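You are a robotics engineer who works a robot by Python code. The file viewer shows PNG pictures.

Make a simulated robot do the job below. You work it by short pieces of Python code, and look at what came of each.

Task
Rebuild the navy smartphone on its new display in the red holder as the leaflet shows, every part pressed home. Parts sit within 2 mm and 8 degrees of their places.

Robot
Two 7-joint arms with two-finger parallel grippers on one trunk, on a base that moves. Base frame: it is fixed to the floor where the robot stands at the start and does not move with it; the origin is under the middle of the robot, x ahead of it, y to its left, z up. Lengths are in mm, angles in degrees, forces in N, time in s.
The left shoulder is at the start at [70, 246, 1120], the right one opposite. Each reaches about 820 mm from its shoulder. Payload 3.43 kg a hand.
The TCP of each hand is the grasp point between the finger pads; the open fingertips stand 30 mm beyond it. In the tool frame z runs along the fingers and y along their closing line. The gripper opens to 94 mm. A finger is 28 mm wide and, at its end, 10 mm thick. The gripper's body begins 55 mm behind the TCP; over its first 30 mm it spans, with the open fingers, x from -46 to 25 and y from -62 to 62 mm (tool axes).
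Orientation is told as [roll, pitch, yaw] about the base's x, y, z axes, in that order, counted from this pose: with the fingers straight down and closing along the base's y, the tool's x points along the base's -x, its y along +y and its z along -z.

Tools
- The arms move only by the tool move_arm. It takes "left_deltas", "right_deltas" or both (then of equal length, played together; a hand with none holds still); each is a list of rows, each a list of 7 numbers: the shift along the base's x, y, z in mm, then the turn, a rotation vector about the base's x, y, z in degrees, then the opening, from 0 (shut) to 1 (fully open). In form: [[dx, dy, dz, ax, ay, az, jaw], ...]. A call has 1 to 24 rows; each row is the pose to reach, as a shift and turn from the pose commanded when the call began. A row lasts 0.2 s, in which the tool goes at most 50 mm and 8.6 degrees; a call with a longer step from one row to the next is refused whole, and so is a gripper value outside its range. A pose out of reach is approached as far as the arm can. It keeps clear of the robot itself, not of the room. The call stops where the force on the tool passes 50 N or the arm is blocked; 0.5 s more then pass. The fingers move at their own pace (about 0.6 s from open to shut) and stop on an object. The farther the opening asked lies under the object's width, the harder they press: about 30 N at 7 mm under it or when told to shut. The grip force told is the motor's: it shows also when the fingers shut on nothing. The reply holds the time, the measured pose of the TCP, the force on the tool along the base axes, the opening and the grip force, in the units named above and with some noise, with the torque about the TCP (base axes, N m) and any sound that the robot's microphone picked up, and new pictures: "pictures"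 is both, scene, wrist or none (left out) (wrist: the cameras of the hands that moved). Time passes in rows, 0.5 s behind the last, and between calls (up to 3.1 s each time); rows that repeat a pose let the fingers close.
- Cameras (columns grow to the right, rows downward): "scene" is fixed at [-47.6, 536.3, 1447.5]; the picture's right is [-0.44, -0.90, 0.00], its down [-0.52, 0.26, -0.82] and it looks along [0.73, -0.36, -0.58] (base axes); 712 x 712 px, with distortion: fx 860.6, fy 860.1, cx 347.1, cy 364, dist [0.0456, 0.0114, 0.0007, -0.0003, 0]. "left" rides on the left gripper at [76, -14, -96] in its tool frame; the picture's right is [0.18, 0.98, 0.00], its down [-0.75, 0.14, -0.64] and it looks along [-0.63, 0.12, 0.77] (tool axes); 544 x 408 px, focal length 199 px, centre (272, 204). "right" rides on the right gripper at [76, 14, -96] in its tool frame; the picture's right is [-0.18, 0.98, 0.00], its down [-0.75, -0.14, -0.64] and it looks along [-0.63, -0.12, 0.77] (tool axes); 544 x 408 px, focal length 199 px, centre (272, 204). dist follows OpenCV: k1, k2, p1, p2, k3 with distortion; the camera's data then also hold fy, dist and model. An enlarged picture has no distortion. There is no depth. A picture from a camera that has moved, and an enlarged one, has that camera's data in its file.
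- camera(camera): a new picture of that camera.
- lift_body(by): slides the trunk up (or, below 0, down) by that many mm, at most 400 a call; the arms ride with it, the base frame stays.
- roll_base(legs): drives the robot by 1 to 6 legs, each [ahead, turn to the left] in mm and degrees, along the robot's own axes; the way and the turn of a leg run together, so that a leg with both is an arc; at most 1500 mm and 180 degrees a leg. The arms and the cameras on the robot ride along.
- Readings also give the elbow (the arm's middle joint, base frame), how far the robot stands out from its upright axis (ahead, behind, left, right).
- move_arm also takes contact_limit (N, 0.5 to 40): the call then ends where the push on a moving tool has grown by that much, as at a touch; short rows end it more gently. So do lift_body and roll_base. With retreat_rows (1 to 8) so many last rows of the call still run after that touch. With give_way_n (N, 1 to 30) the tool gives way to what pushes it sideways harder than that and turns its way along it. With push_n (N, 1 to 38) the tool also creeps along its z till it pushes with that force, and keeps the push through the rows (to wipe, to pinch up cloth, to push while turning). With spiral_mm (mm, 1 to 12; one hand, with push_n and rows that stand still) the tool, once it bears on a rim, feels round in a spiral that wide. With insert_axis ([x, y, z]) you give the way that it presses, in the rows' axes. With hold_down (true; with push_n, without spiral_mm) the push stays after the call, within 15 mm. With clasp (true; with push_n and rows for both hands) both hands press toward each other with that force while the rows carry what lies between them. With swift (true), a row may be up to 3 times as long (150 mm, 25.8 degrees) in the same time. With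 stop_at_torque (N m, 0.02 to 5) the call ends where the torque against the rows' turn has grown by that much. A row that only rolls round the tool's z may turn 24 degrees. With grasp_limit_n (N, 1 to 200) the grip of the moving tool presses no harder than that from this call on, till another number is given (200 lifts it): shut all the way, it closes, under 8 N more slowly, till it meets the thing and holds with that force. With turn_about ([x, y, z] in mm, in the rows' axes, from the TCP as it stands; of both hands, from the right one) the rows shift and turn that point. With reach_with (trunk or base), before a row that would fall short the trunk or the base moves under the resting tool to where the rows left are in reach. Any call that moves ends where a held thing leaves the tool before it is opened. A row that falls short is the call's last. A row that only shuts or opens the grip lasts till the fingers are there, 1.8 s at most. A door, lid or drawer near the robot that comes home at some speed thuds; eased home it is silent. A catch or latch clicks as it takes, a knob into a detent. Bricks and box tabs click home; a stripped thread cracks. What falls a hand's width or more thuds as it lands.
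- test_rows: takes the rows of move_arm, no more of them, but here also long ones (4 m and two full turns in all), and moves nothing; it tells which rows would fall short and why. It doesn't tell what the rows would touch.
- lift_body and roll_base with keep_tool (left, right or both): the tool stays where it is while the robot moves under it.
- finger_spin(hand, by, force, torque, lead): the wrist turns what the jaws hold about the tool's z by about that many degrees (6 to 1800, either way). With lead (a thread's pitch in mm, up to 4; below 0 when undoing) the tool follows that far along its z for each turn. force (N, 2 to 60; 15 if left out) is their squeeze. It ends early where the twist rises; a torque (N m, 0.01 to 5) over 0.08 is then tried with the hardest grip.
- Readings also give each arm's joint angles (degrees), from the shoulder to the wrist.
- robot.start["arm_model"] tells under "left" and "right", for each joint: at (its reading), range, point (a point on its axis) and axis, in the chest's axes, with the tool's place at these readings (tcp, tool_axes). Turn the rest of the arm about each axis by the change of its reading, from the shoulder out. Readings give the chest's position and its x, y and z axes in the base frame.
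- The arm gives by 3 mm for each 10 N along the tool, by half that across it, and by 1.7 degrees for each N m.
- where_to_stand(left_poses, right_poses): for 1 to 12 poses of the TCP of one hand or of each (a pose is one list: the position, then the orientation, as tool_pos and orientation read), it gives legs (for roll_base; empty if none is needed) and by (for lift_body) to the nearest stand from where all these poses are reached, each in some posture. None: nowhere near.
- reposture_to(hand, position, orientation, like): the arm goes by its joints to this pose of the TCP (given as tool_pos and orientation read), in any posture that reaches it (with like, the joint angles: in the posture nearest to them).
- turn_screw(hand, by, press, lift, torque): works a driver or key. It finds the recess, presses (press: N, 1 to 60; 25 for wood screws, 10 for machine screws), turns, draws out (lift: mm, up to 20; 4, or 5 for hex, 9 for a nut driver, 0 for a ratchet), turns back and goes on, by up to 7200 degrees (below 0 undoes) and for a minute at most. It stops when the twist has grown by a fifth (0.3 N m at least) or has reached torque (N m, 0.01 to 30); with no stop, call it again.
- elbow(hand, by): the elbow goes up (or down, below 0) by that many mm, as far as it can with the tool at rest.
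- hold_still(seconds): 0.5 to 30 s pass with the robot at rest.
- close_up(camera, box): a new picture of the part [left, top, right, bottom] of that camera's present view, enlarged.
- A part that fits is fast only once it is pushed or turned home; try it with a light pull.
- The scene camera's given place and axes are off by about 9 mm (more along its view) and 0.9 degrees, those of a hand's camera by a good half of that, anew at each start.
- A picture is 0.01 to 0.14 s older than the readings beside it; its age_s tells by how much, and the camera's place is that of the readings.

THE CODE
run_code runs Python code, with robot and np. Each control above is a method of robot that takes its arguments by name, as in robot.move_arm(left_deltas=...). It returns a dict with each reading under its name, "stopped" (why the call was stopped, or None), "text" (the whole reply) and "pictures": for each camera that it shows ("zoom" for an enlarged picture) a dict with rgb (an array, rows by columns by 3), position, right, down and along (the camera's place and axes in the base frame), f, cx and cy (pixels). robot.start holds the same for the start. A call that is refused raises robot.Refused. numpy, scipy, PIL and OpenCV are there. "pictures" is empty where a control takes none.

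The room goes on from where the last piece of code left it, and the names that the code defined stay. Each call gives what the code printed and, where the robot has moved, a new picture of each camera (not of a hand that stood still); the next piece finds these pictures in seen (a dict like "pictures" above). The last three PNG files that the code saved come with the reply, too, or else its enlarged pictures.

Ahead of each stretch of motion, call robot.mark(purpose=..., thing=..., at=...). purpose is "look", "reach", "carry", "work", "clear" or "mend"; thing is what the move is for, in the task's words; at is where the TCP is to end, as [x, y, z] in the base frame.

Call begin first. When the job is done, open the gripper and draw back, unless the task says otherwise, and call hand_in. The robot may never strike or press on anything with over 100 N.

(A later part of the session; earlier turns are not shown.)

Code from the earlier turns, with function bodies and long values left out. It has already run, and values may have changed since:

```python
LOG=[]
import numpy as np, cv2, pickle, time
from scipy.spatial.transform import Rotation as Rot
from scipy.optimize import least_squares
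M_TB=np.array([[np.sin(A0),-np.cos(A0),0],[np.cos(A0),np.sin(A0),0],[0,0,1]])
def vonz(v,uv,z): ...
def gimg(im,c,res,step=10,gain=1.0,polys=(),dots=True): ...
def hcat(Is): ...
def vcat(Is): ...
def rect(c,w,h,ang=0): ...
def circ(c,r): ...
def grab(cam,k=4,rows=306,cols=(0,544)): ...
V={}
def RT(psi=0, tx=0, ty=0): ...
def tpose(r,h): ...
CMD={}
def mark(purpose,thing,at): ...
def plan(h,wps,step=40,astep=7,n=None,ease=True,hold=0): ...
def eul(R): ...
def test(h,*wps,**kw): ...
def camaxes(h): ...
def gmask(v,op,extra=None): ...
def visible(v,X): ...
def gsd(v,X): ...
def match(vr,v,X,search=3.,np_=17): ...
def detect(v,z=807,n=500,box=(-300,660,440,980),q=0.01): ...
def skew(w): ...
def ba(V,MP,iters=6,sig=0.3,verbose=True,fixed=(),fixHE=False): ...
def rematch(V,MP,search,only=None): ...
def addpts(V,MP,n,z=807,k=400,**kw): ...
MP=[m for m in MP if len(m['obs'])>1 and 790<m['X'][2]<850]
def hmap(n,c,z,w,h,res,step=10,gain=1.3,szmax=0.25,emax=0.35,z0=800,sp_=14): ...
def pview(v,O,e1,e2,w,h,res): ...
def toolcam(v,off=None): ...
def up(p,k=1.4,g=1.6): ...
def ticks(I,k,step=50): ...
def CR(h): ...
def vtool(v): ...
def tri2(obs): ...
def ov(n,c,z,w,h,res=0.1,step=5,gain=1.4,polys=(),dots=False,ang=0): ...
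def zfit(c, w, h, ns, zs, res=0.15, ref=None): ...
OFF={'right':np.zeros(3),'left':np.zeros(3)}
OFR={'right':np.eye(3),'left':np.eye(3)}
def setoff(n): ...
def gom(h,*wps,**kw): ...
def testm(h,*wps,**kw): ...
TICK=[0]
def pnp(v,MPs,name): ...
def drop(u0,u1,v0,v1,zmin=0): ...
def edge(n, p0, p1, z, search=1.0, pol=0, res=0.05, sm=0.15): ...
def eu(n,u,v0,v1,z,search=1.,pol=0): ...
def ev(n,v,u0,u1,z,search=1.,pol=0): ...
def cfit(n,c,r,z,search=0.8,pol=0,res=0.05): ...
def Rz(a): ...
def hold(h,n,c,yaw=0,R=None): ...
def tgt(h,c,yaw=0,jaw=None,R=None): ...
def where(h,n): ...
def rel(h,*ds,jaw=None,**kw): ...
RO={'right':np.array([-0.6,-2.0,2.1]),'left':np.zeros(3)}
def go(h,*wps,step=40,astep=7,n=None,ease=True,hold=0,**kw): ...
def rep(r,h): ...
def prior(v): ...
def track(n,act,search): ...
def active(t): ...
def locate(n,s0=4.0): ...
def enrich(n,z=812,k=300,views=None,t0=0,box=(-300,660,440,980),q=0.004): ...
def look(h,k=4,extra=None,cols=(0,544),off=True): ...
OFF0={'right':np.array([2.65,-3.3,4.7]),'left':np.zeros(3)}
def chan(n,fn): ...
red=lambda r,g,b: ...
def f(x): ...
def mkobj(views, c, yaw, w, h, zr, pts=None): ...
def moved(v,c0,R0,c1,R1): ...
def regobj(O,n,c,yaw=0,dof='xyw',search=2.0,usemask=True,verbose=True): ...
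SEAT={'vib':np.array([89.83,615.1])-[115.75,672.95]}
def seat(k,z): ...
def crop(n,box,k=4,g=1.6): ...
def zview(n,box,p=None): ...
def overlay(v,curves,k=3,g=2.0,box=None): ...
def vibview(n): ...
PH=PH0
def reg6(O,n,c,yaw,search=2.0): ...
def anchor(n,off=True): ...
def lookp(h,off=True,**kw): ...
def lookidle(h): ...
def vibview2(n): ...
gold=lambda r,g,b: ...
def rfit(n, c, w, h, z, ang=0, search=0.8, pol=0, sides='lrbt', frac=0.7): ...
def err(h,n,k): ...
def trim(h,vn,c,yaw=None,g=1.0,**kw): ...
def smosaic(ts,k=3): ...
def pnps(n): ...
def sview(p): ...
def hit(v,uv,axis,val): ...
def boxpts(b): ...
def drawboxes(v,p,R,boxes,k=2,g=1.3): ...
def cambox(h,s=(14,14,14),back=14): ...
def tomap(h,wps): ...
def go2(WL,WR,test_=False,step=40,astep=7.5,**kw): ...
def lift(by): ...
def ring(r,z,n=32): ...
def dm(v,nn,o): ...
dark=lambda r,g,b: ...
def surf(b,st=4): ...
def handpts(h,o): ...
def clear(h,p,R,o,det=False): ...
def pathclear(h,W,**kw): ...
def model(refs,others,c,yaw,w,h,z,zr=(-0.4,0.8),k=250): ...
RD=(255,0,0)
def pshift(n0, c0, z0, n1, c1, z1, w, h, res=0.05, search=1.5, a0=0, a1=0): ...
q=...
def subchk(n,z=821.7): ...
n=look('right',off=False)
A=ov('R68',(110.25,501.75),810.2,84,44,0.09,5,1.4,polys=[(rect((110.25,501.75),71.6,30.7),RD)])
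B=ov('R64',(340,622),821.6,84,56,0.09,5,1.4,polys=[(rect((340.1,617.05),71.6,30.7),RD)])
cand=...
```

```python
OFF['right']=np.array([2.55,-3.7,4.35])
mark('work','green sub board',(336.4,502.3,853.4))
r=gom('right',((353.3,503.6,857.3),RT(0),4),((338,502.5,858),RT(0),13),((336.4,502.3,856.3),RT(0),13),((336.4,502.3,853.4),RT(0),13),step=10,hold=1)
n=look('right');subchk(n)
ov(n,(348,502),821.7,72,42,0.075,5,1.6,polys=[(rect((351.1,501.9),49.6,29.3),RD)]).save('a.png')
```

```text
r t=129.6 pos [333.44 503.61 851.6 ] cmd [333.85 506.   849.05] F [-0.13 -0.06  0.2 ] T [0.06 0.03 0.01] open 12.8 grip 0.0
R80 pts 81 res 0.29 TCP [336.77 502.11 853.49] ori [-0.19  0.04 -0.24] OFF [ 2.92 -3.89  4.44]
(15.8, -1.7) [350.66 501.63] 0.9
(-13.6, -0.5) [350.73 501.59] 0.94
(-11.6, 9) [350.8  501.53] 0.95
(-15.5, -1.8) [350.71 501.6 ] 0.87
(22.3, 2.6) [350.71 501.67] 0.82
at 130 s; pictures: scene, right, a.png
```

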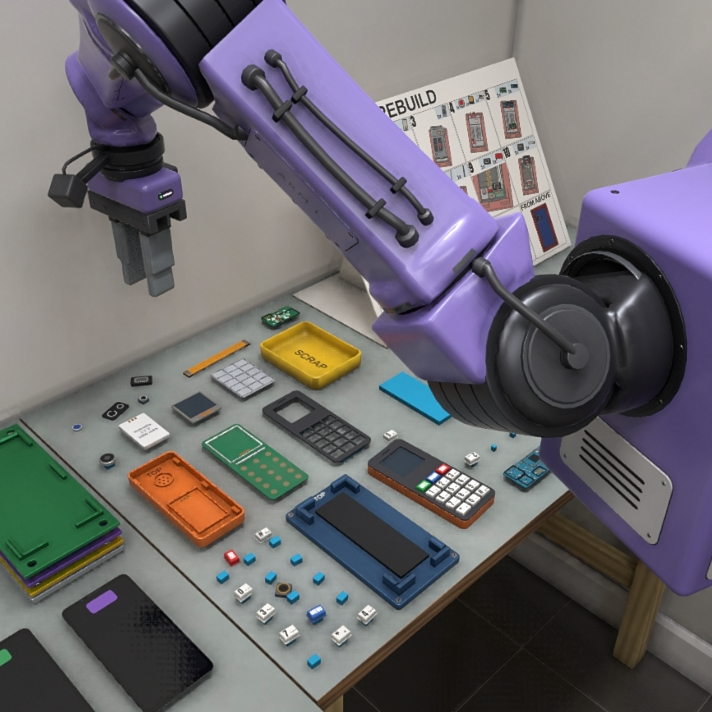

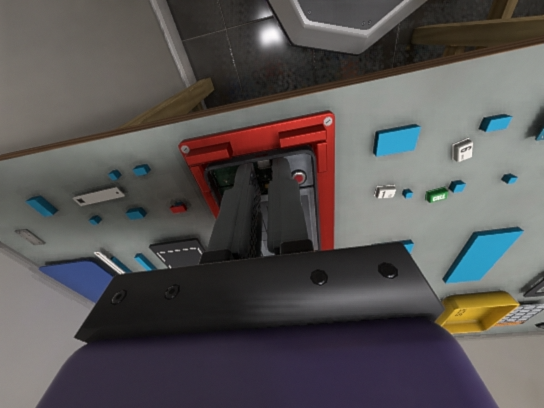

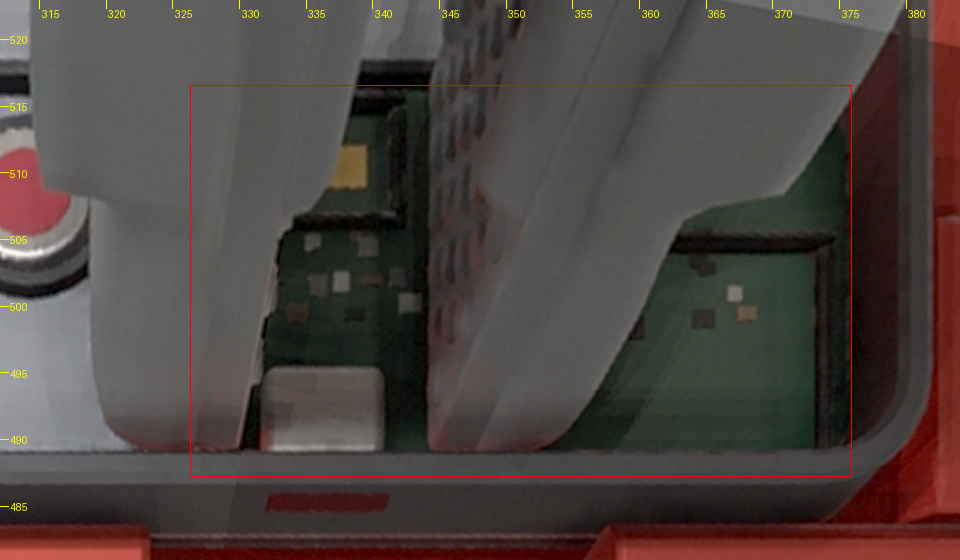

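```python
def phchk(n):
    o=[]
    for nm,q,z,w,h in(('motor',(311.5,508.6),822.65,9,12),('wall bl',(306,487),828.05,10,10),('wall br',(375,487),828.05,10,10)):
        o.append((nm,np.round(pshift('R73',q,z,n,q,z,w,h)[0]-q,2)))
    print(o)
phchk('R80');phchk('R78')
r=go('right',(CMD['right']['p']+[-0.4,0,0],None,0),n=2,ease=False,grasp_limit_n=12,hold=3)
r=rel('right',(0,0,1.8),n=3,ease=False,hold=2)
n=look('right',off=False);subchk(n);phchk(n)
ov(n,(345,502),821.7,84,42,0.075,5,1.6,polys=[(rect((351.1,501.9),49.6,29.3),RD)]).save('a.png')
```

```text
[('motor', array([-0.24,  0.05])), ('wall bl', array([-0.11,  0.05])), ('wall br', array([-0.32,  0.  ]))]
[('motor', array([0.15, 0.04])), ('wall bl', array([0.09, 0.2 ])), ('wall br', array([0.1 , 0.29]))]
r t=130.9 pos [333.32 503.86 851.6 ] cmd [333.45 506.   849.05] F [-0.09 -0.29 -0.1 ] T [ 0.    0.01 -0.01] open 8.1 grip 16.5
r t=132.0 pos [332.68 504.17 851.8 ] cmd [333.45 506.   850.85] F [ 0.67 -0.22 -0.4 ] T [-0.03  0.01 -0.01] open 8.1 grip 16.5
R81 pts 90 res 0.28 TCP [336.53 502.56 855.31] ori [-0.21  0.04 -0.27] OFF [ 3.08 -3.44  4.46]
(15.8, -1.7) [351.87 502.84] 0.91
(-13.6, -0.5) [351.61 502.95] 0.85
(-11.6, 9) [351.71 503.08] 0.67
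(-15.5, -1.8) [349.9  501.93] 0.43
(22.3, 2.6) [351.86 502.9 ] 0.82
[('motor', array([-0.25,  0.05])), ('wall bl', array([-0.15,  0.08])), ('wall br', array([-0.21,  0.02]))]
at 132 s; pictures: scene, right, a.png
```

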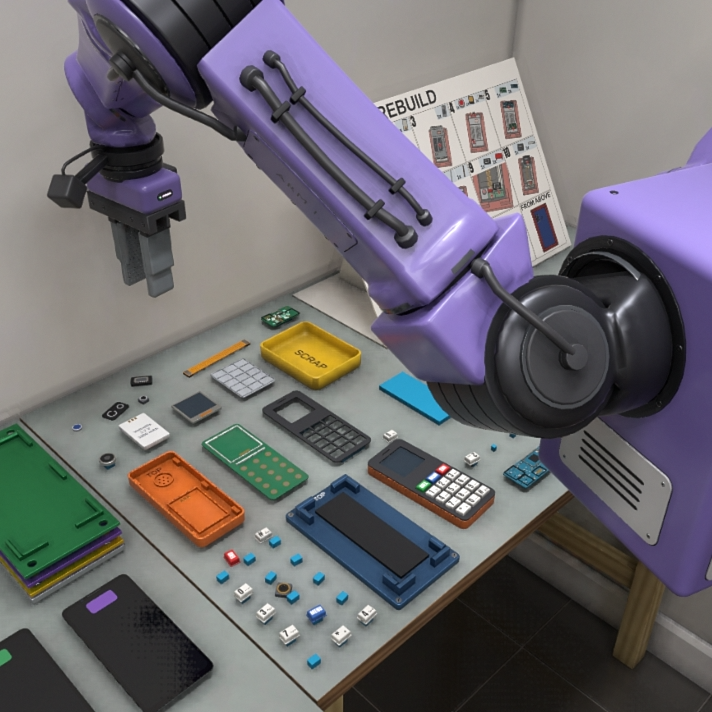

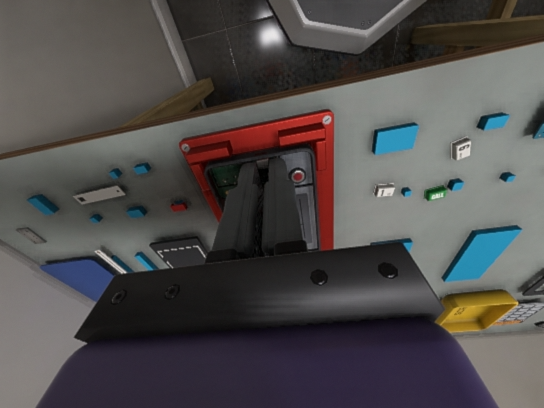

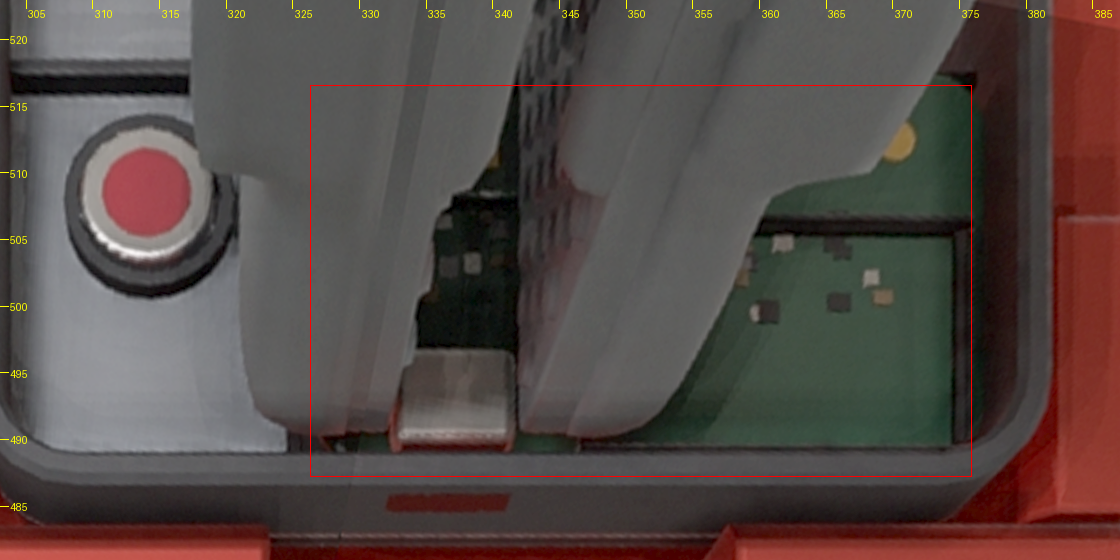

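View /workdir/runs/start0/lf2.png

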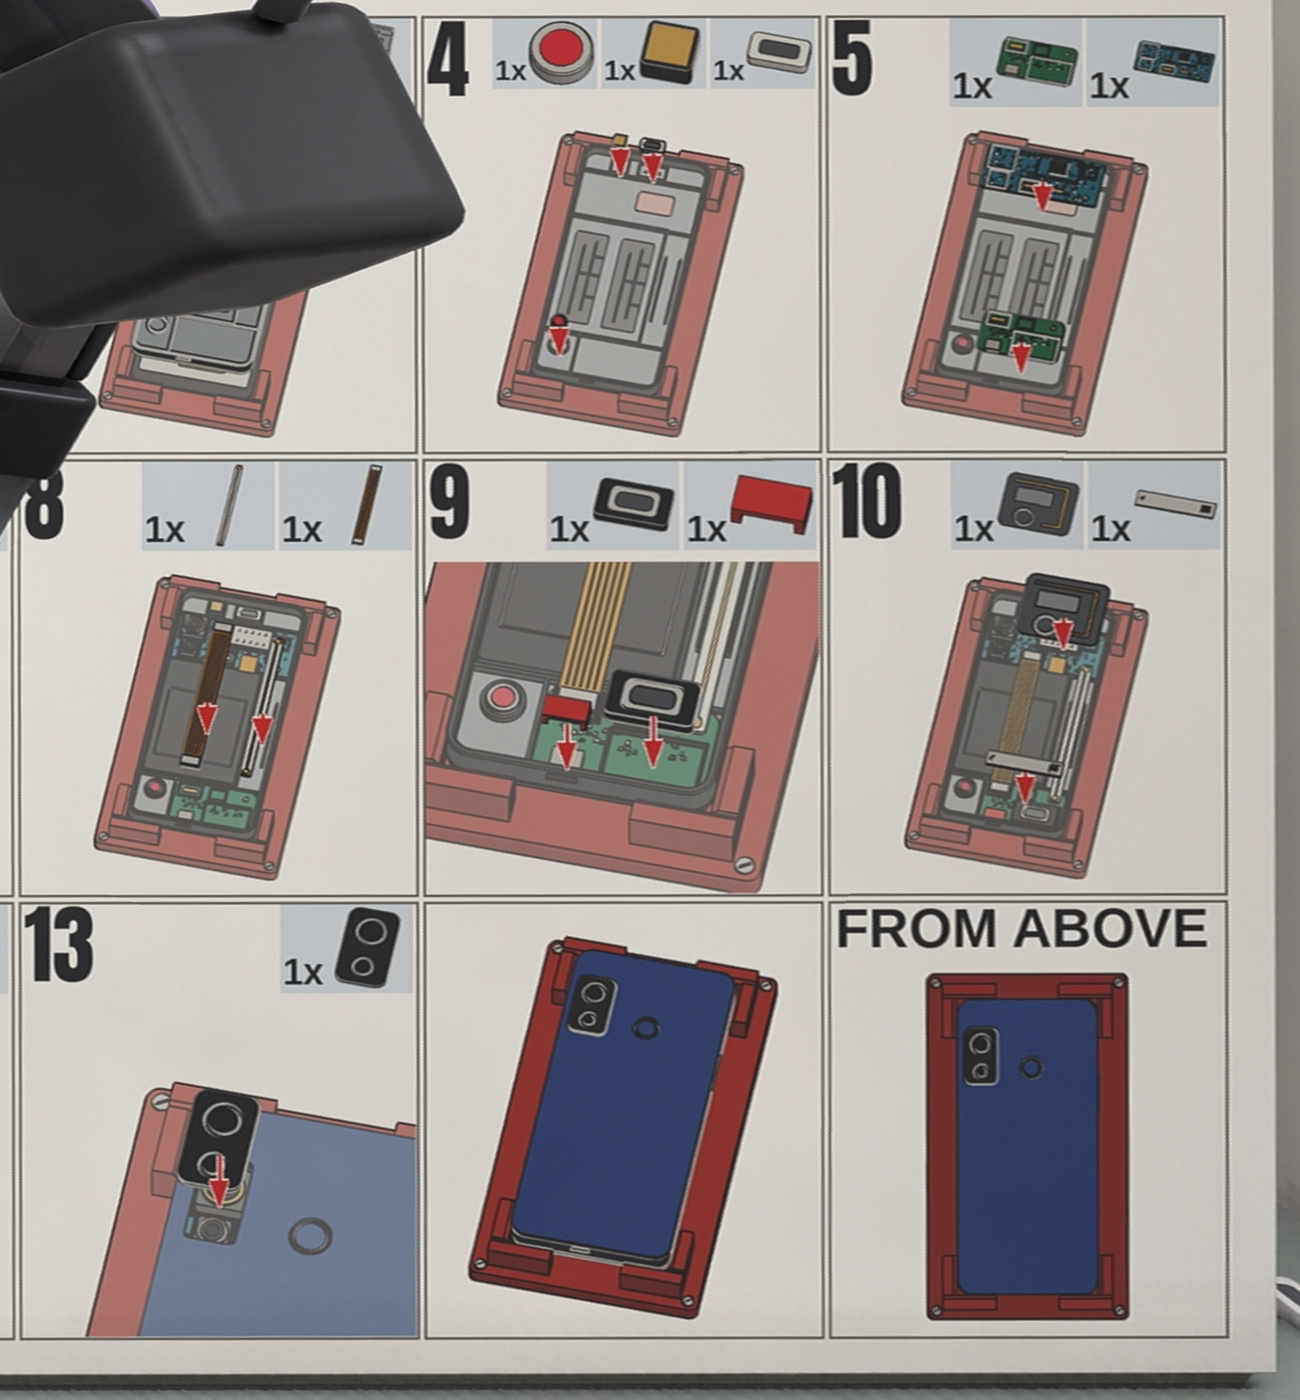

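View /workdir/runs/start0/lf1.png

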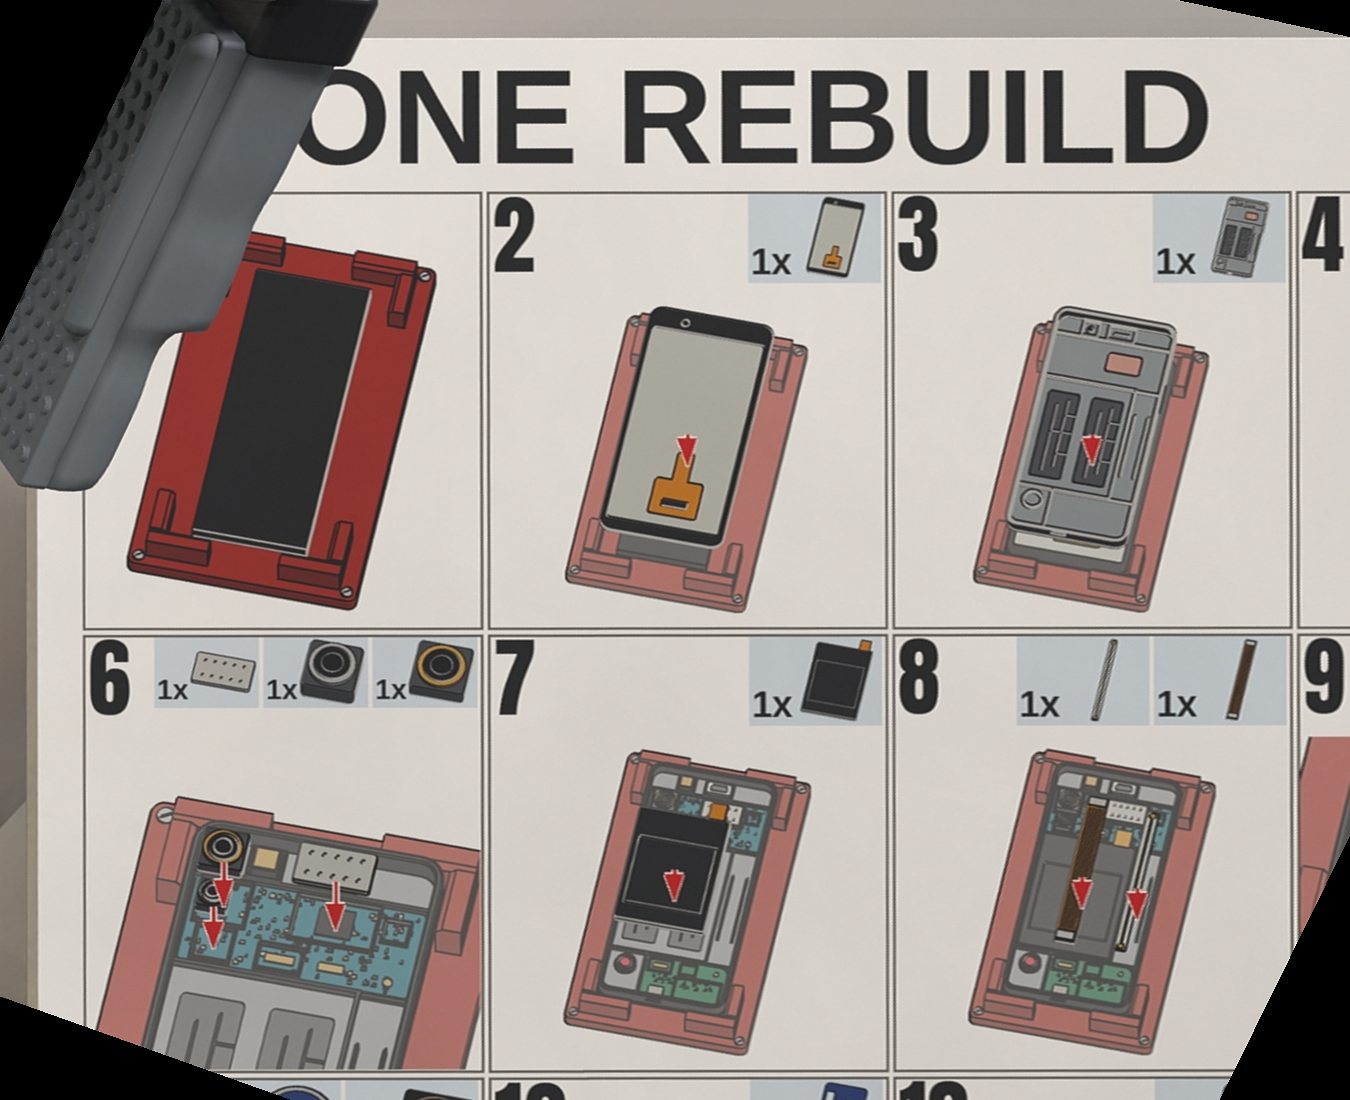

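```python
r=rel('right',(-0.1,0,-1.8),(-0.1,0,-13.0),n=9,ease=False,hold=2)
print(r['right_mean force'])
n=look('right',off=False);subchk(n);phchk(n)
ov(n,(345,502),821.7,84,42,0.075,5,1.6,polys=[(rect((351.1,501.9),49.6,29.3),RD)]).save('a.png')
```

```text
r t=134.3 pos [332.31 502.4  849.6 ] cmd [333.35 506.   837.85] F [ 4.9  -0.12 31.4 ] T [ 0.01 -0.16  0.  ] open 8.1 grip 16.4
[0.18, -5.07, 31.09]
R82 pts 86 res 0.30 TCP [335.62 502.12 852.4 ] ori [ 0.22 -0.32 -0.21] OFF [ 2.27 -3.88 14.55]
(15.8, -1.7) [350.38 501.39] 0.92
(-13.6, -0.5) [350.55 501.35] 0.9
(-11.6, 9) [350.61 501.37] 0.67
(-15.5, -1.8) [352.42 501.55] 0.42
(22.3, 2.6) [350.46 501.42] 0.81
[('motor', array([-0.28, -0.09])), ('wall bl', array([-0.18, -0.04])), ('wall br', array([-0.7 , -0.26]))]
at 134 s; pictures: scene, a.png
```

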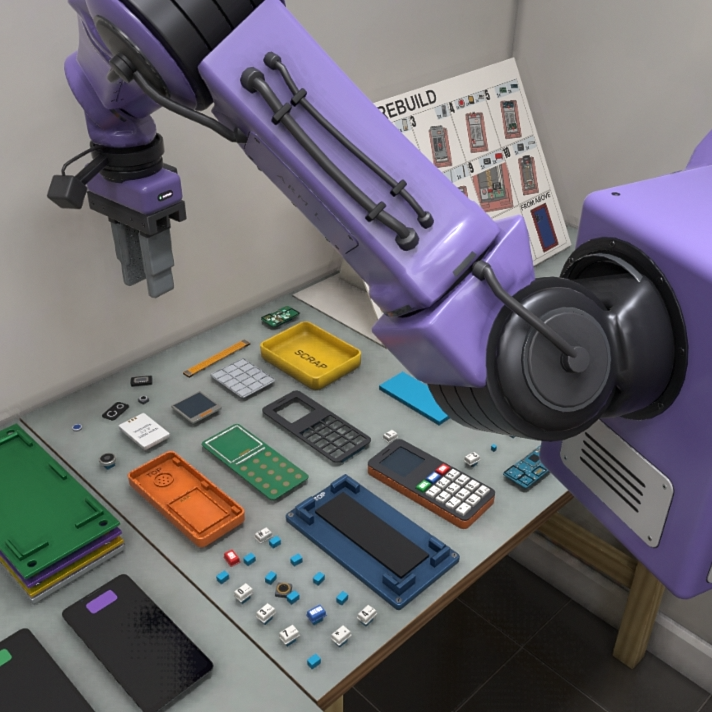

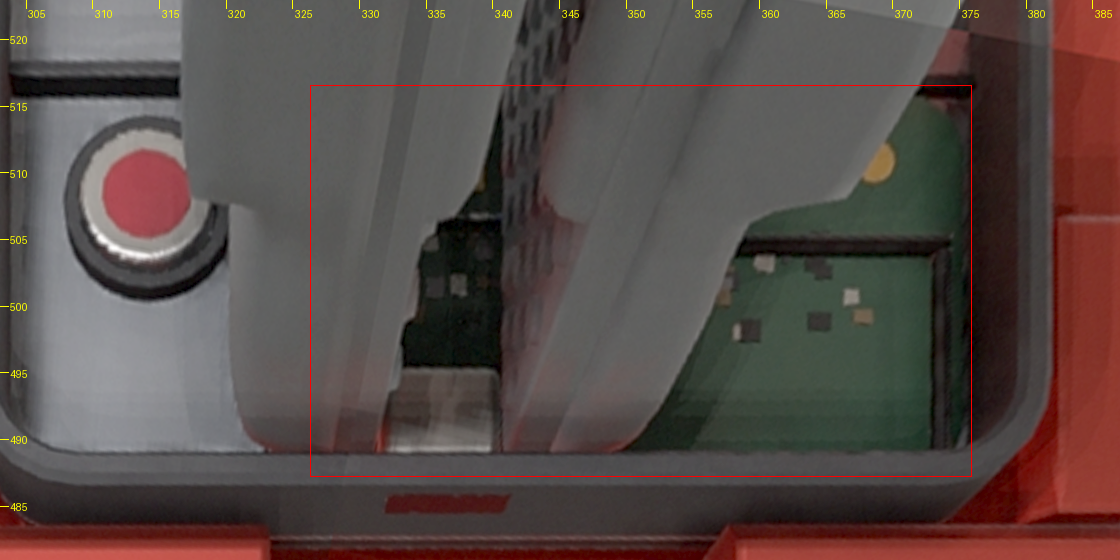

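```python
hcat([ov(a,(122,503),810.2,52,36,0.056,2,1.3) for a in('R40','R68')]).save('a.png')
hcat([ov(a,(340,622),821.7,84,56,0.09,5,1.4,polys=[(rect((340.1,617.05),71.6,30.7),RD)]) for a in('R39','R23')]).save('b.png')
```

```text
at 134 s; pictures: a.png, b.png
```

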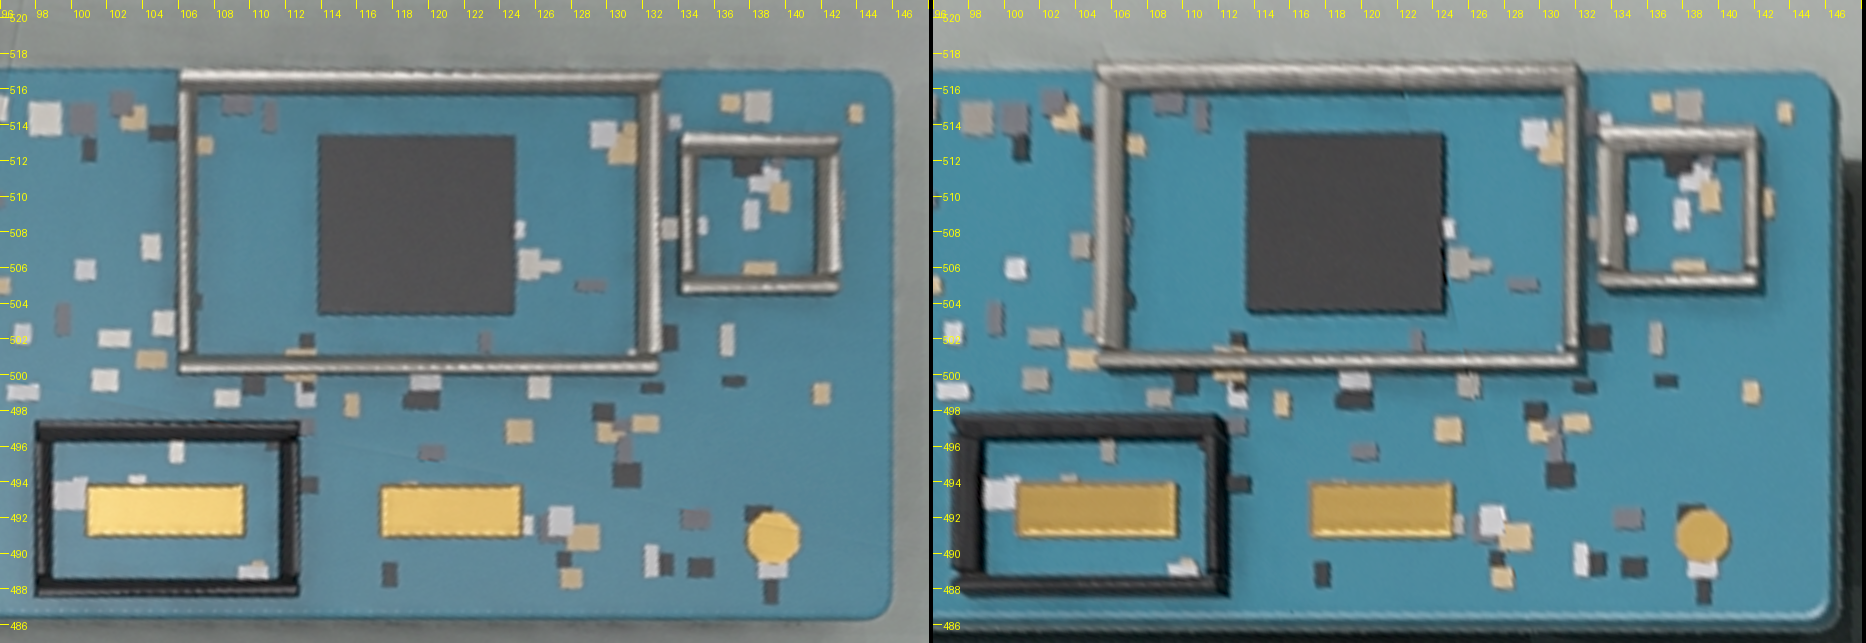

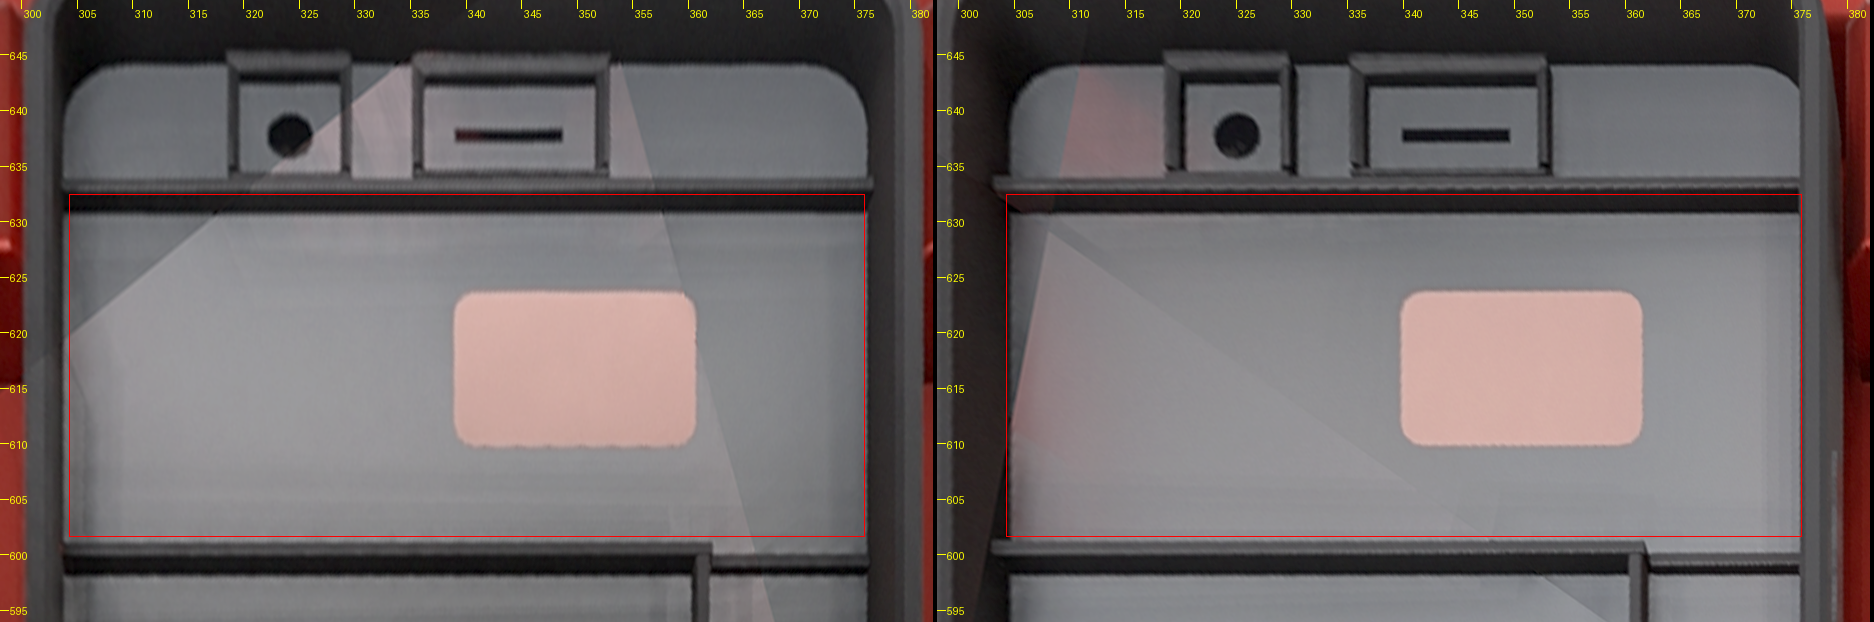

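```python
OFF['right']=np.array([2.7,-3.7,4.4])
R=RT(-90)
W=[((336,502.5,866),RT(0),13),((290,505,880),RT(-15),18),((150,508.5,872),RT(-82),22),((128.3,508.5,851),R,22)]
testm('right',*W)
mark('clear','green sub board',(336,502.5,866))
r=go('right',(CMD['right']['p']+[0,0,8.5],None,3),(CMD['right']['p']+[0,0,11.5],None,13),n=3,ease=False)
mark('reach','blue main board',(128.3,508.5,840.9))
r=gom('right',*W,hold=1)
drop(74,147,485,518,805);drop(214,266,484,516,805);drop(325,378,486,518,815)
n=look('right')
ov(n,(112,503),810.2,84,46,0.06,5,1.3,polys=[(rect((110.25,501.75),71.6,30.7),RD)]).save('a.png')
```

```text
16 right hand would fall short: row 16 (row 16: the arm would meet the robot's body; short by 9.0 mm and 2.0 degrees; another posture of the arm reaches the last pose; with reach_with the robot looks for a place from which the rows are in reach)
r t=135.3 pos [333.6  504.08 852.2 ] cmd [333.35 506.   849.35] F [-0.57 -0.13  0.1 ] T [-0.01 -0.02  0.01] open 13.2 grip 0.0
r t=139.6 pos [131.27 508.84 856.2 ] cmd [125.6 512.2 846.6] F [-0.09 -0.29  0.5 ] T [ 0.    0.01 -0.06] open 21.9 grip 0.0
    ["right hand out of reach, approached as far as the arm can: row 16 (row 16: the arm would meet the robot's body; short by 9.0 mm and 2.0 degrees)"]
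few points 5
few points 0
R83 pts 0 res 9.00 TCP [134.57 507.64 860.3 ] ori [  0.3   0.3 -87.9] OFF [ 8.97 -4.56 13.7 ]
at 140 s; pictures: scene, right, a.png
```

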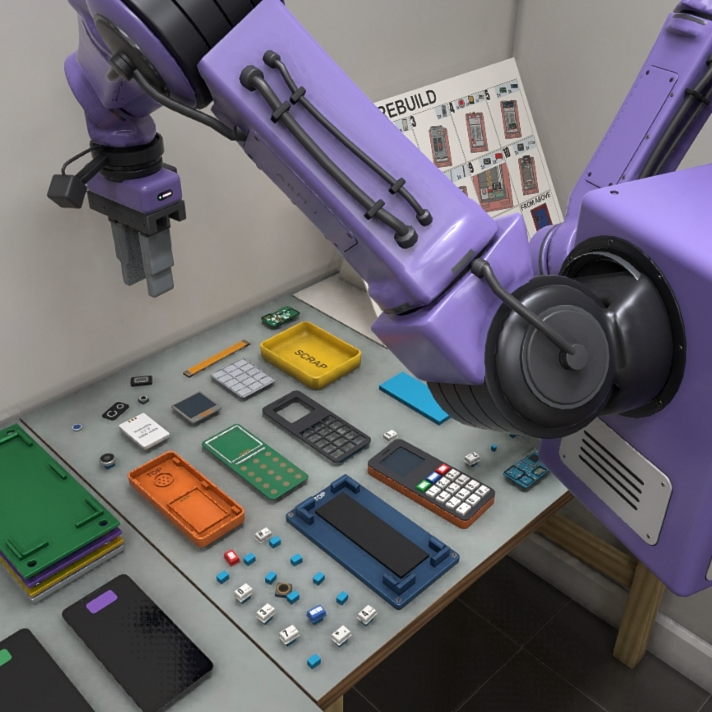

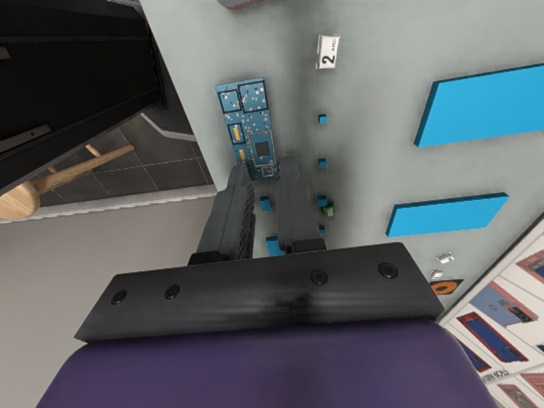

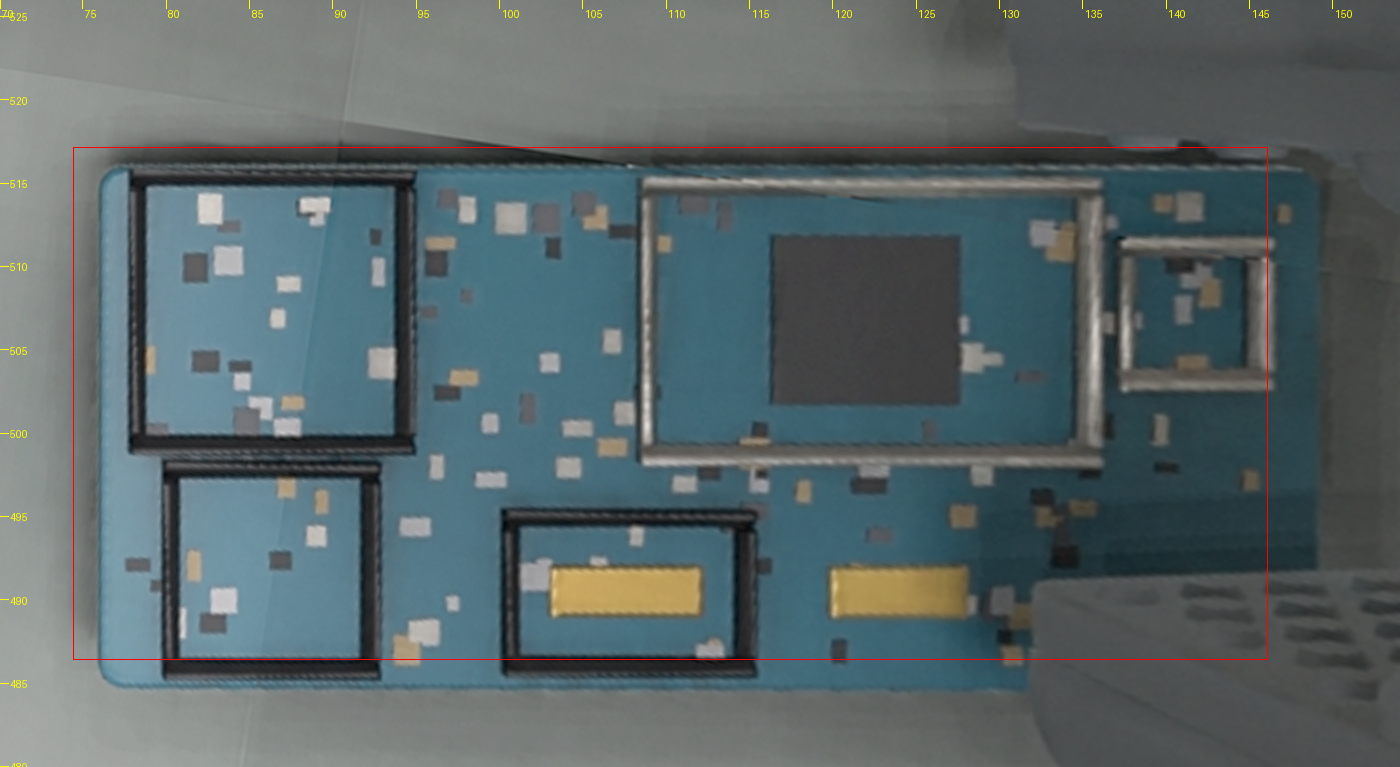

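```python
for m in MP:
    X=m['X']
    if 74<X[0]<147 and 485<X[1]<518 and m.get('t1')==TICK[0]-1: del m['t1']
print(locate('R83',5.0),vtool(V['R83'])[0],eul(vtool(V['R83'])[1]))
print(LOG[-1]['text'])
print(robot.test_rows(right_deltas=[[0,0,0,0,0,0,22/94]])['text'])
print(robot.test_rows(right_deltas=[[0,0,-20,0,0,0,22/94]])['text'])
print(robot.test_rows(right_deltas=[[0,0,5,0,0,0,22/94]])['text'])
print(RO,OFF0)
```

```text
(48, np.float64(0.4559305660350634)) [133.28 508.88 857.76] [  0.18   0.31 -87.95]
time_s: 139.6
left_tool_pos: [794.0, 383.2, 997.4]
left_orientation: [-0.2, 0.0, -65.1]
left_contact_force: [-0.1, -0.8, -0.3]
left_ft_torque: [0.01, -0.03, 0.03]
left_opening: 30.1
left_grip_force: 0.0
left_joint angles: [148.6, 32.0, 6.8, 89.1, -14.0, -74.4, -38.6]
left_elbow: [483.9, 398.1, 1315.8]
right_tool_pos: [524.5, 32.4, 856.2]
right_orientation: [0.3, -0.3, -69.9]
right_contact_force: [-0.3, 0.0, 0.5]
right_ft_torque: [0.01, 0.0, -0.06]
right_opening: 21.9
right_grip_force: 0.0
right_joint angles: [142.4, -14.9, 51.9, 123.8, -38.1, -34.1, 171.9]
right_elbow: [514.2, -148.0, 1322.8]
right hand out of reach, approached as far as the arm can: row 16 (row 16: the arm would meet the robot's body; short by 9.0 mm and 2.0 degrees)
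right joints allow a turn about the tool's z of: [0.0, -360.0]
trunk travel left (down, up): [-701.0, 139.0]
robot x, y, heading: [260.1, 0.0, 0.1]
stands out: [589.0, 272.0, 473.0, 313.0]
chest position: [261.1, 0.3, 1121.4]
chest axes: [[1.0, 0.0021, -0.0002], [-0.0021, 1.0, -0.0002], [0.0002, 0.0002, 1.0]]
every row is in reach
right hand would fall short: row 1 (row 1: the arm would meet the robot's body; short by 20.0 mm and 0.0 degrees; another posture of the arm reaches the last pose; with reach_with the robot looks for a place from which the rows are in reach)
every row is in reach
{'right': array([-0.6, -2. ,  0.6]), 'left': array([-2.53, -4.54,  2.8 ])} {'right': array([ 2.7, -3.2,  4.7]), 'left': array([ 2.72, -4.39,  4.64])}
at 140 s; pictures: scene
```

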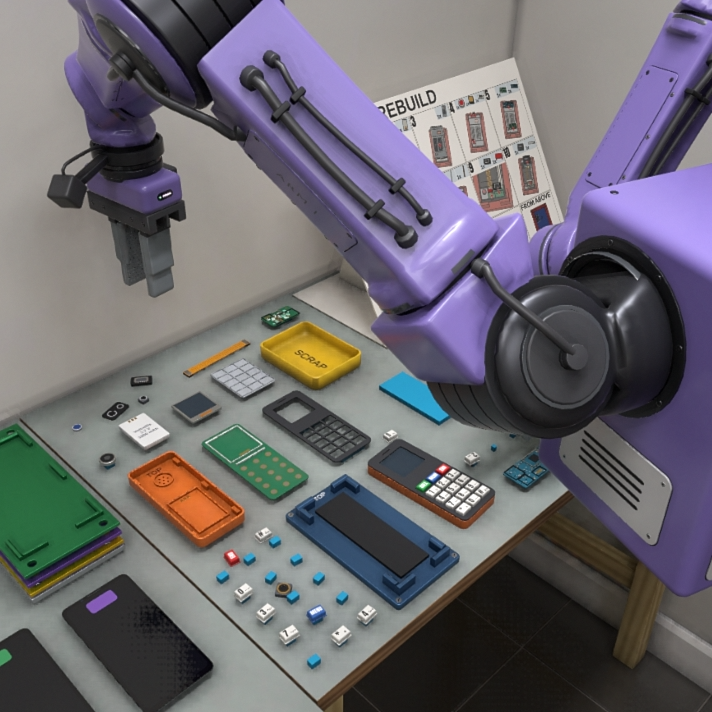

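```python
p,R=tpose(LOG[-1],'right');CMD['right']['p']=p-RO['right'];CMD['right']['R']=R
print(setoff('R83')[0],OFF['right'],eul(OFR['right']@RT(0)))
for ps in(-90,-88,-85,-80,-60,0,90):
    print(ps,end=' ');testm('right',((128.3,508.5,840.8),RT(ps),22))
def bpose(p,R):
    Rb=M_TB.T@R;e=Rot.from_matrix(Rb@np.diag([-1,1,-1.]).T).as_euler('xyz',degrees=True);return [float(x) for x in np.r_[M_TB.T@np.array(p,float),e]]
print(bpose(*tpose(LOG[-1],'right')))
q=robot.where_to_stand(right_poses=[bpose((126,512,836),RT(-90)),bpose((355,627,850),RT(-90))]);print(q['text'])
print(robot.start['arm_model']['right'])
```

```text
[133.28 508.88 857.76] [ 1.41 -1.96  2.16] [ 0.01  0.12 -0.05]
-90 1 right hand would fall short: row 1 (row 1: the arm would meet the robot's body; short by 18.0 mm and 2.0 degrees; another posture of the arm reaches the last pose; with reach_with the robot looks for a place from which the rows are in reach)
-88 1 right hand would fall short: row 1 (row 1: the arm would meet the robot's body; short by 18.0 mm and 0.0 degrees; another posture of the arm reaches the last pose; with reach_with the robot looks for a place from which the rows are in reach)
-85 1 right hand would fall short: row 1 (row 1: the arm would meet the robot's body; short by 18.0 mm and 3.0 degrees; another posture of the arm reaches the last pose; with reach_with the robot looks for a place from which the rows are in reach)
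-80 2 right hand would fall short: row 1, 2 (row 1: the arm would meet the robot's body; short by 9.0 mm and 4.0 degrees; another posture of the arm reaches the last pose; with reach_with the robot looks for a place from which the rows are in reach)
-60 5 every row is in reach
0 15 every row is in reach
90 Traceback (most recent call last):
  File "code127", line 4, in <module>
    print(ps,end=' ');testm('right',((128.3,508.5,840.8),RT(ps),22))
                      ~~~~~^^^^^^^^^^^^^^^^^^^^^^^^^^^^^^^^^^^^^^^^^
  File "code25", line 17, in testm
    return test(h,*W,**kw)
  File "code18", line 47, in test
    rows,end=plan(h,wps,**kw);r=robot.test_rows(**{h+'_deltas':rows});print(len(rows),r['text'])
                                ~~~~~~~~~~~~~~~^^^^^^^^^^^^^^^^^^^^^^
Refused: the rows must be a list of 1 to 24 entries
at 140 s; pictures: scene
```

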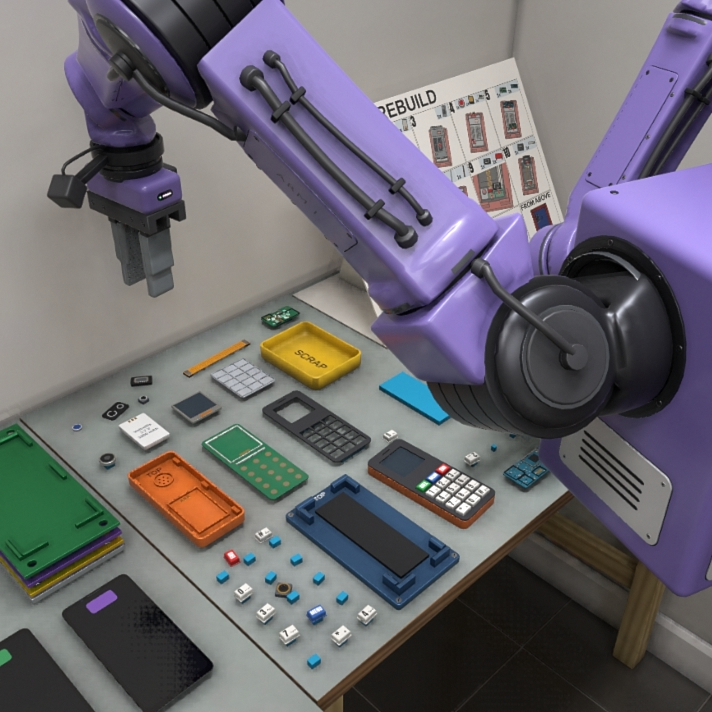

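```python
AM=robot.start['arm_model'];print(AM['right'])
def bpose(p,R):
    Rb=M_TB.T@R;e=Rot.from_matrix(Rb@np.diag([-1,1,-1.]).T).as_euler('xyz',degrees=True);return [float(x) for x in np.r_[M_TB.T@np.array(p,float),e]]
print(bpose(*tpose(LOG[-1],'right')))
q=robot.where_to_stand(right_poses=[bpose((126,512,836),RT(-90)),bpose((355,627,850),RT(-90))]);print(q['text'])
for r in LOG[-14:]: print(r['time_s'],r['right_joint angles'],r['right_elbow'],r['right_tool_pos'],r['right_orientation'][2])
```

```text
{'at': [169.01, 15.31, 11.64, 114.61, -0.91, -69.19, 38.59], 'range': [[-66.0, 170.0], [-23.0, 147.0], [-147.0, 147.0], [2.0, 144.0], [-164.0, 164.0], [-164.0, 164.0], [-172.0, 172.0]], 'point': [[69.9, -177.1, 0.1], [69.9, -246.3, 0.1], [85.8, -269.2, 82.3], [151.9, -317.0, 270.2], [255.2, -291.0, 238.8], [438.7, -225.7, 121.4], [438.7, -225.7, 66.4]], 'axis': [[0.0, -1.0, 0.0], [0.9817, 0.0, -0.1905], [0.1838, -0.2641, 0.9468], [-0.1488, 0.9447, 0.2924], [0.8069, 0.2869, -0.5164], [0.5403, -0.6766, -0.5003], [0.0001, 0.0003, -1.0]], 'slides': [False, False, False, False, False, False, False], 'tcp': [438.7, -225.7, -68.6], 'tool_axes': [[-1.0, -0.0002, -0.0001], [-0.0002, 1.0, 0.0003], [0.0001, 0.0003, -1.0]]}
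[524.5, 32.399999999999984, 856.2, 0.30000000000000043, -0.30000000000000676, -69.90000000000003]
legs: []
by: 0.0
118.9 [138.9, 28.0, 27.2, 139.5, -67.9, -45.0, 76.1] [520.0, -368.7, 1302.0] [580.3, -162.2, 853.7] 17.8
120.8 [138.7, 27.7, 27.2, 139.2, -68.3, -44.6, 76.2] [523.2, -367.4, 1299.5] [582.6, -161.3, 853.9] 17.8
121.7 [138.9, 27.3, 27.2, 139.5, -68.7, -44.5, 76.8] [523.8, -364.5, 1301.2] [582.3, -161.1, 853.9] 17.8
122.6 [139.1, 27.3, 27.1, 139.8, -69.1, -44.3, 77.1] [522.5, -369.2, 1307.7] [580.6, -161.7, 852.9] 17.8
124.1 [135.2, 27.6, 29.4, 132.7, -63.8, -47.1, 70.8] [535.8, -366.5, 1293.2] [613.0, -155.1, 851.2] 18.3
125.3 [135.7, 27.8, 29.0, 133.4, -64.3, -46.8, 71.1] [534.0, -366.1, 1290.7] [610.9, -157.0, 851.6] 18.3
126.6 [139.6, 30.4, 24.2, 138.7, -68.5, -45.0, 72.4] [515.8, -381.7, 1299.1] [588.3, -176.3, 851.1] 17.8
128.0 [139.1, 30.5, 24.4, 138.6, -69.3, -45.1, 73.1] [518.4, -381.0, 1297.4] [588.7, -176.6, 849.4] 17.8
129.6 [138.6, 27.2, 27.0, 139.0, -68.0, -44.2, 75.8] [523.2, -368.3, 1301.9] [582.0, -161.5, 851.6] 17.8
130.9 [138.5, 27.1, 27.0, 138.9, -67.9, -44.2, 75.8] [523.2, -368.3, 1301.9] [582.2, -161.3, 851.6] 17.7
132.0 [138.9, 27.3, 27.1, 139.0, -67.4, -44.5, 75.5] [523.7, -365.5, 1305.6] [582.3, -160.6, 851.8] 17.8
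134.3 [138.2, 26.7, 27.1, 138.8, -68.9, -44.1, 76.7] [526.2, -365.9, 1300.8] [580.5, -160.8, 849.6] 17.8
135.3 [138.8, 27.0, 27.2, 139.1, -67.9, -44.2, 76.0] [524.8, -365.6, 1302.2] [582.5, -161.5, 852.2] 17.7
139.6 [142.4, -14.9, 51.9, 123.8, -38.1, -34.1, 171.9] [514.2, -148.0, 1322.8] [524.5, 32.4, 856.2] -69.9
at 140 s; pictures: scene
```

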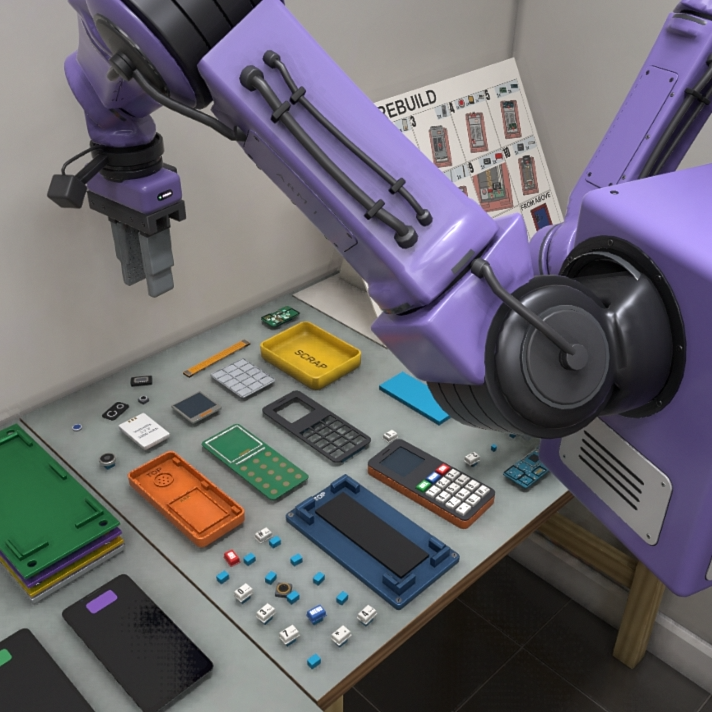

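```python
def fk(h,q):
    m=AM[h];Rr=np.eye(3);t=np.zeros(3);pts=[]
    for a,p,ax,x in zip(m['at'],m['point'],m['axis'],q):
        p=np.array(p);Q=Rot.from_rotvec(np.radians(x-a)*np.array(ax)/np.linalg.norm(ax)).as_matrix()
        pts.append(Rr@p+t);t=Rr@(p-Q@p)+t;Rr=Rr@Q
    return Rr@np.array(m['tcp'])+t,Rr@np.array(m['tool_axes']).T,np.array(pts)
q0=np.array(LOG[-1]['right_joint angles']);ch=np.array(LOG[-1]['chest position'])
print(fk('right',q0)[0]+ch,fk('right',q0)[2][3]+ch)
def ik(h,p,R,ch,q0,fix=None,hd=0):
    B=Rz(hd);pb=B.T@(M_TB.T@np.array(p,float)-ch);Rb=B.T@M_TB.T@R
    def f(q):
        a,b,_=fk(h,q);return np.r_[a-pb,np.degrees(Rot.from_matrix(b@Rb.T).as_rotvec())*3,(q-q0)*1e-3,[(q[fix[0]]-fix[1])*3] if fix else []]
    r=least_squares(f,q0);return r.x,np.abs(r.fun[:6]).max()
for dz,dx in((0,0),(-40,0),(60,0),(120,0),(0,-40),(0,-80)):
    for j2 in(-15,-10,0,15):
        q,e=ik('right',(126,510.5,838.8),RT(-90),ch+[dx,0,dz],q0,(1,j2));print(dz,dx,np.round(q,0),round(e,1))
```

```text
[525.61  33.09 855.65] [ 512.51 -149.02 1327.24]
0 0 [137. -15.  52. 122. -46. -36. 181.] 0.0
0 0 [130. -10.  54. 122. -55. -43. 189.] 0.0
0 0 [115.  -0.  60. 122. -65. -61. 201.] 0.0
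0 0 [  64.   15.   90.  122.  -74. -120.  219.] 0.5
-40 0 [149. -15.  53. 124. -26. -35. 165.] 0.0
-40 0 [142. -10.  55. 124. -38. -41. 177.] 0.0
-40 0 [125.  -0.  61. 124. -54. -58. 195.] 0.0
-40 0 [  75.   14.   90.  124.  -66. -116.  220.] 1.3
60 0 [120. -15.  48. 118. -68. -40. 197.] 0.0
60 0 [114. -10.  50. 118. -72. -48. 200.] 0.0
60 0 [101.  -0.  57. 118. -78. -65. 206.] 0.0
60 0 [  62.   15.   83.  118.  -85. -110.  212.] 0.0
120 0 [106. -15.  43. 111. -81. -43. 204.] 0.0
120 0 [101. -10.  46. 111. -83. -51. 205.] 0.0
120 0 [ 89.  -0.  54. 111. -88. -67. 206.] 0.0
120 0 [  55.   15.   80.  111.  -96. -103.  205.] 0.0
0 -40 [136. -15.  47. 117. -38. -36. 169.] 0.0
0 -40 [131. -10.  49. 117. -48. -42. 178.] 0.0
0 -40 [117.  -0.  56. 117. -60. -58. 191.] 0.0
0 -40 [  79.   15.   82.  117.  -72. -103.  207.] 0.0
0 -80 [135. -15.  43. 111. -31. -38. 159.] 0.0
0 -80 [130. -10.  46. 111. -41. -43. 168.] 0.0
0 -80 [118.  -0.  54. 111. -55. -57. 181.] 0.0
0 -80 [ 84.  15.  80. 111. -70. -97. 199.] 0.0
at 140 s; pictures: none, as the robot has not moved
```

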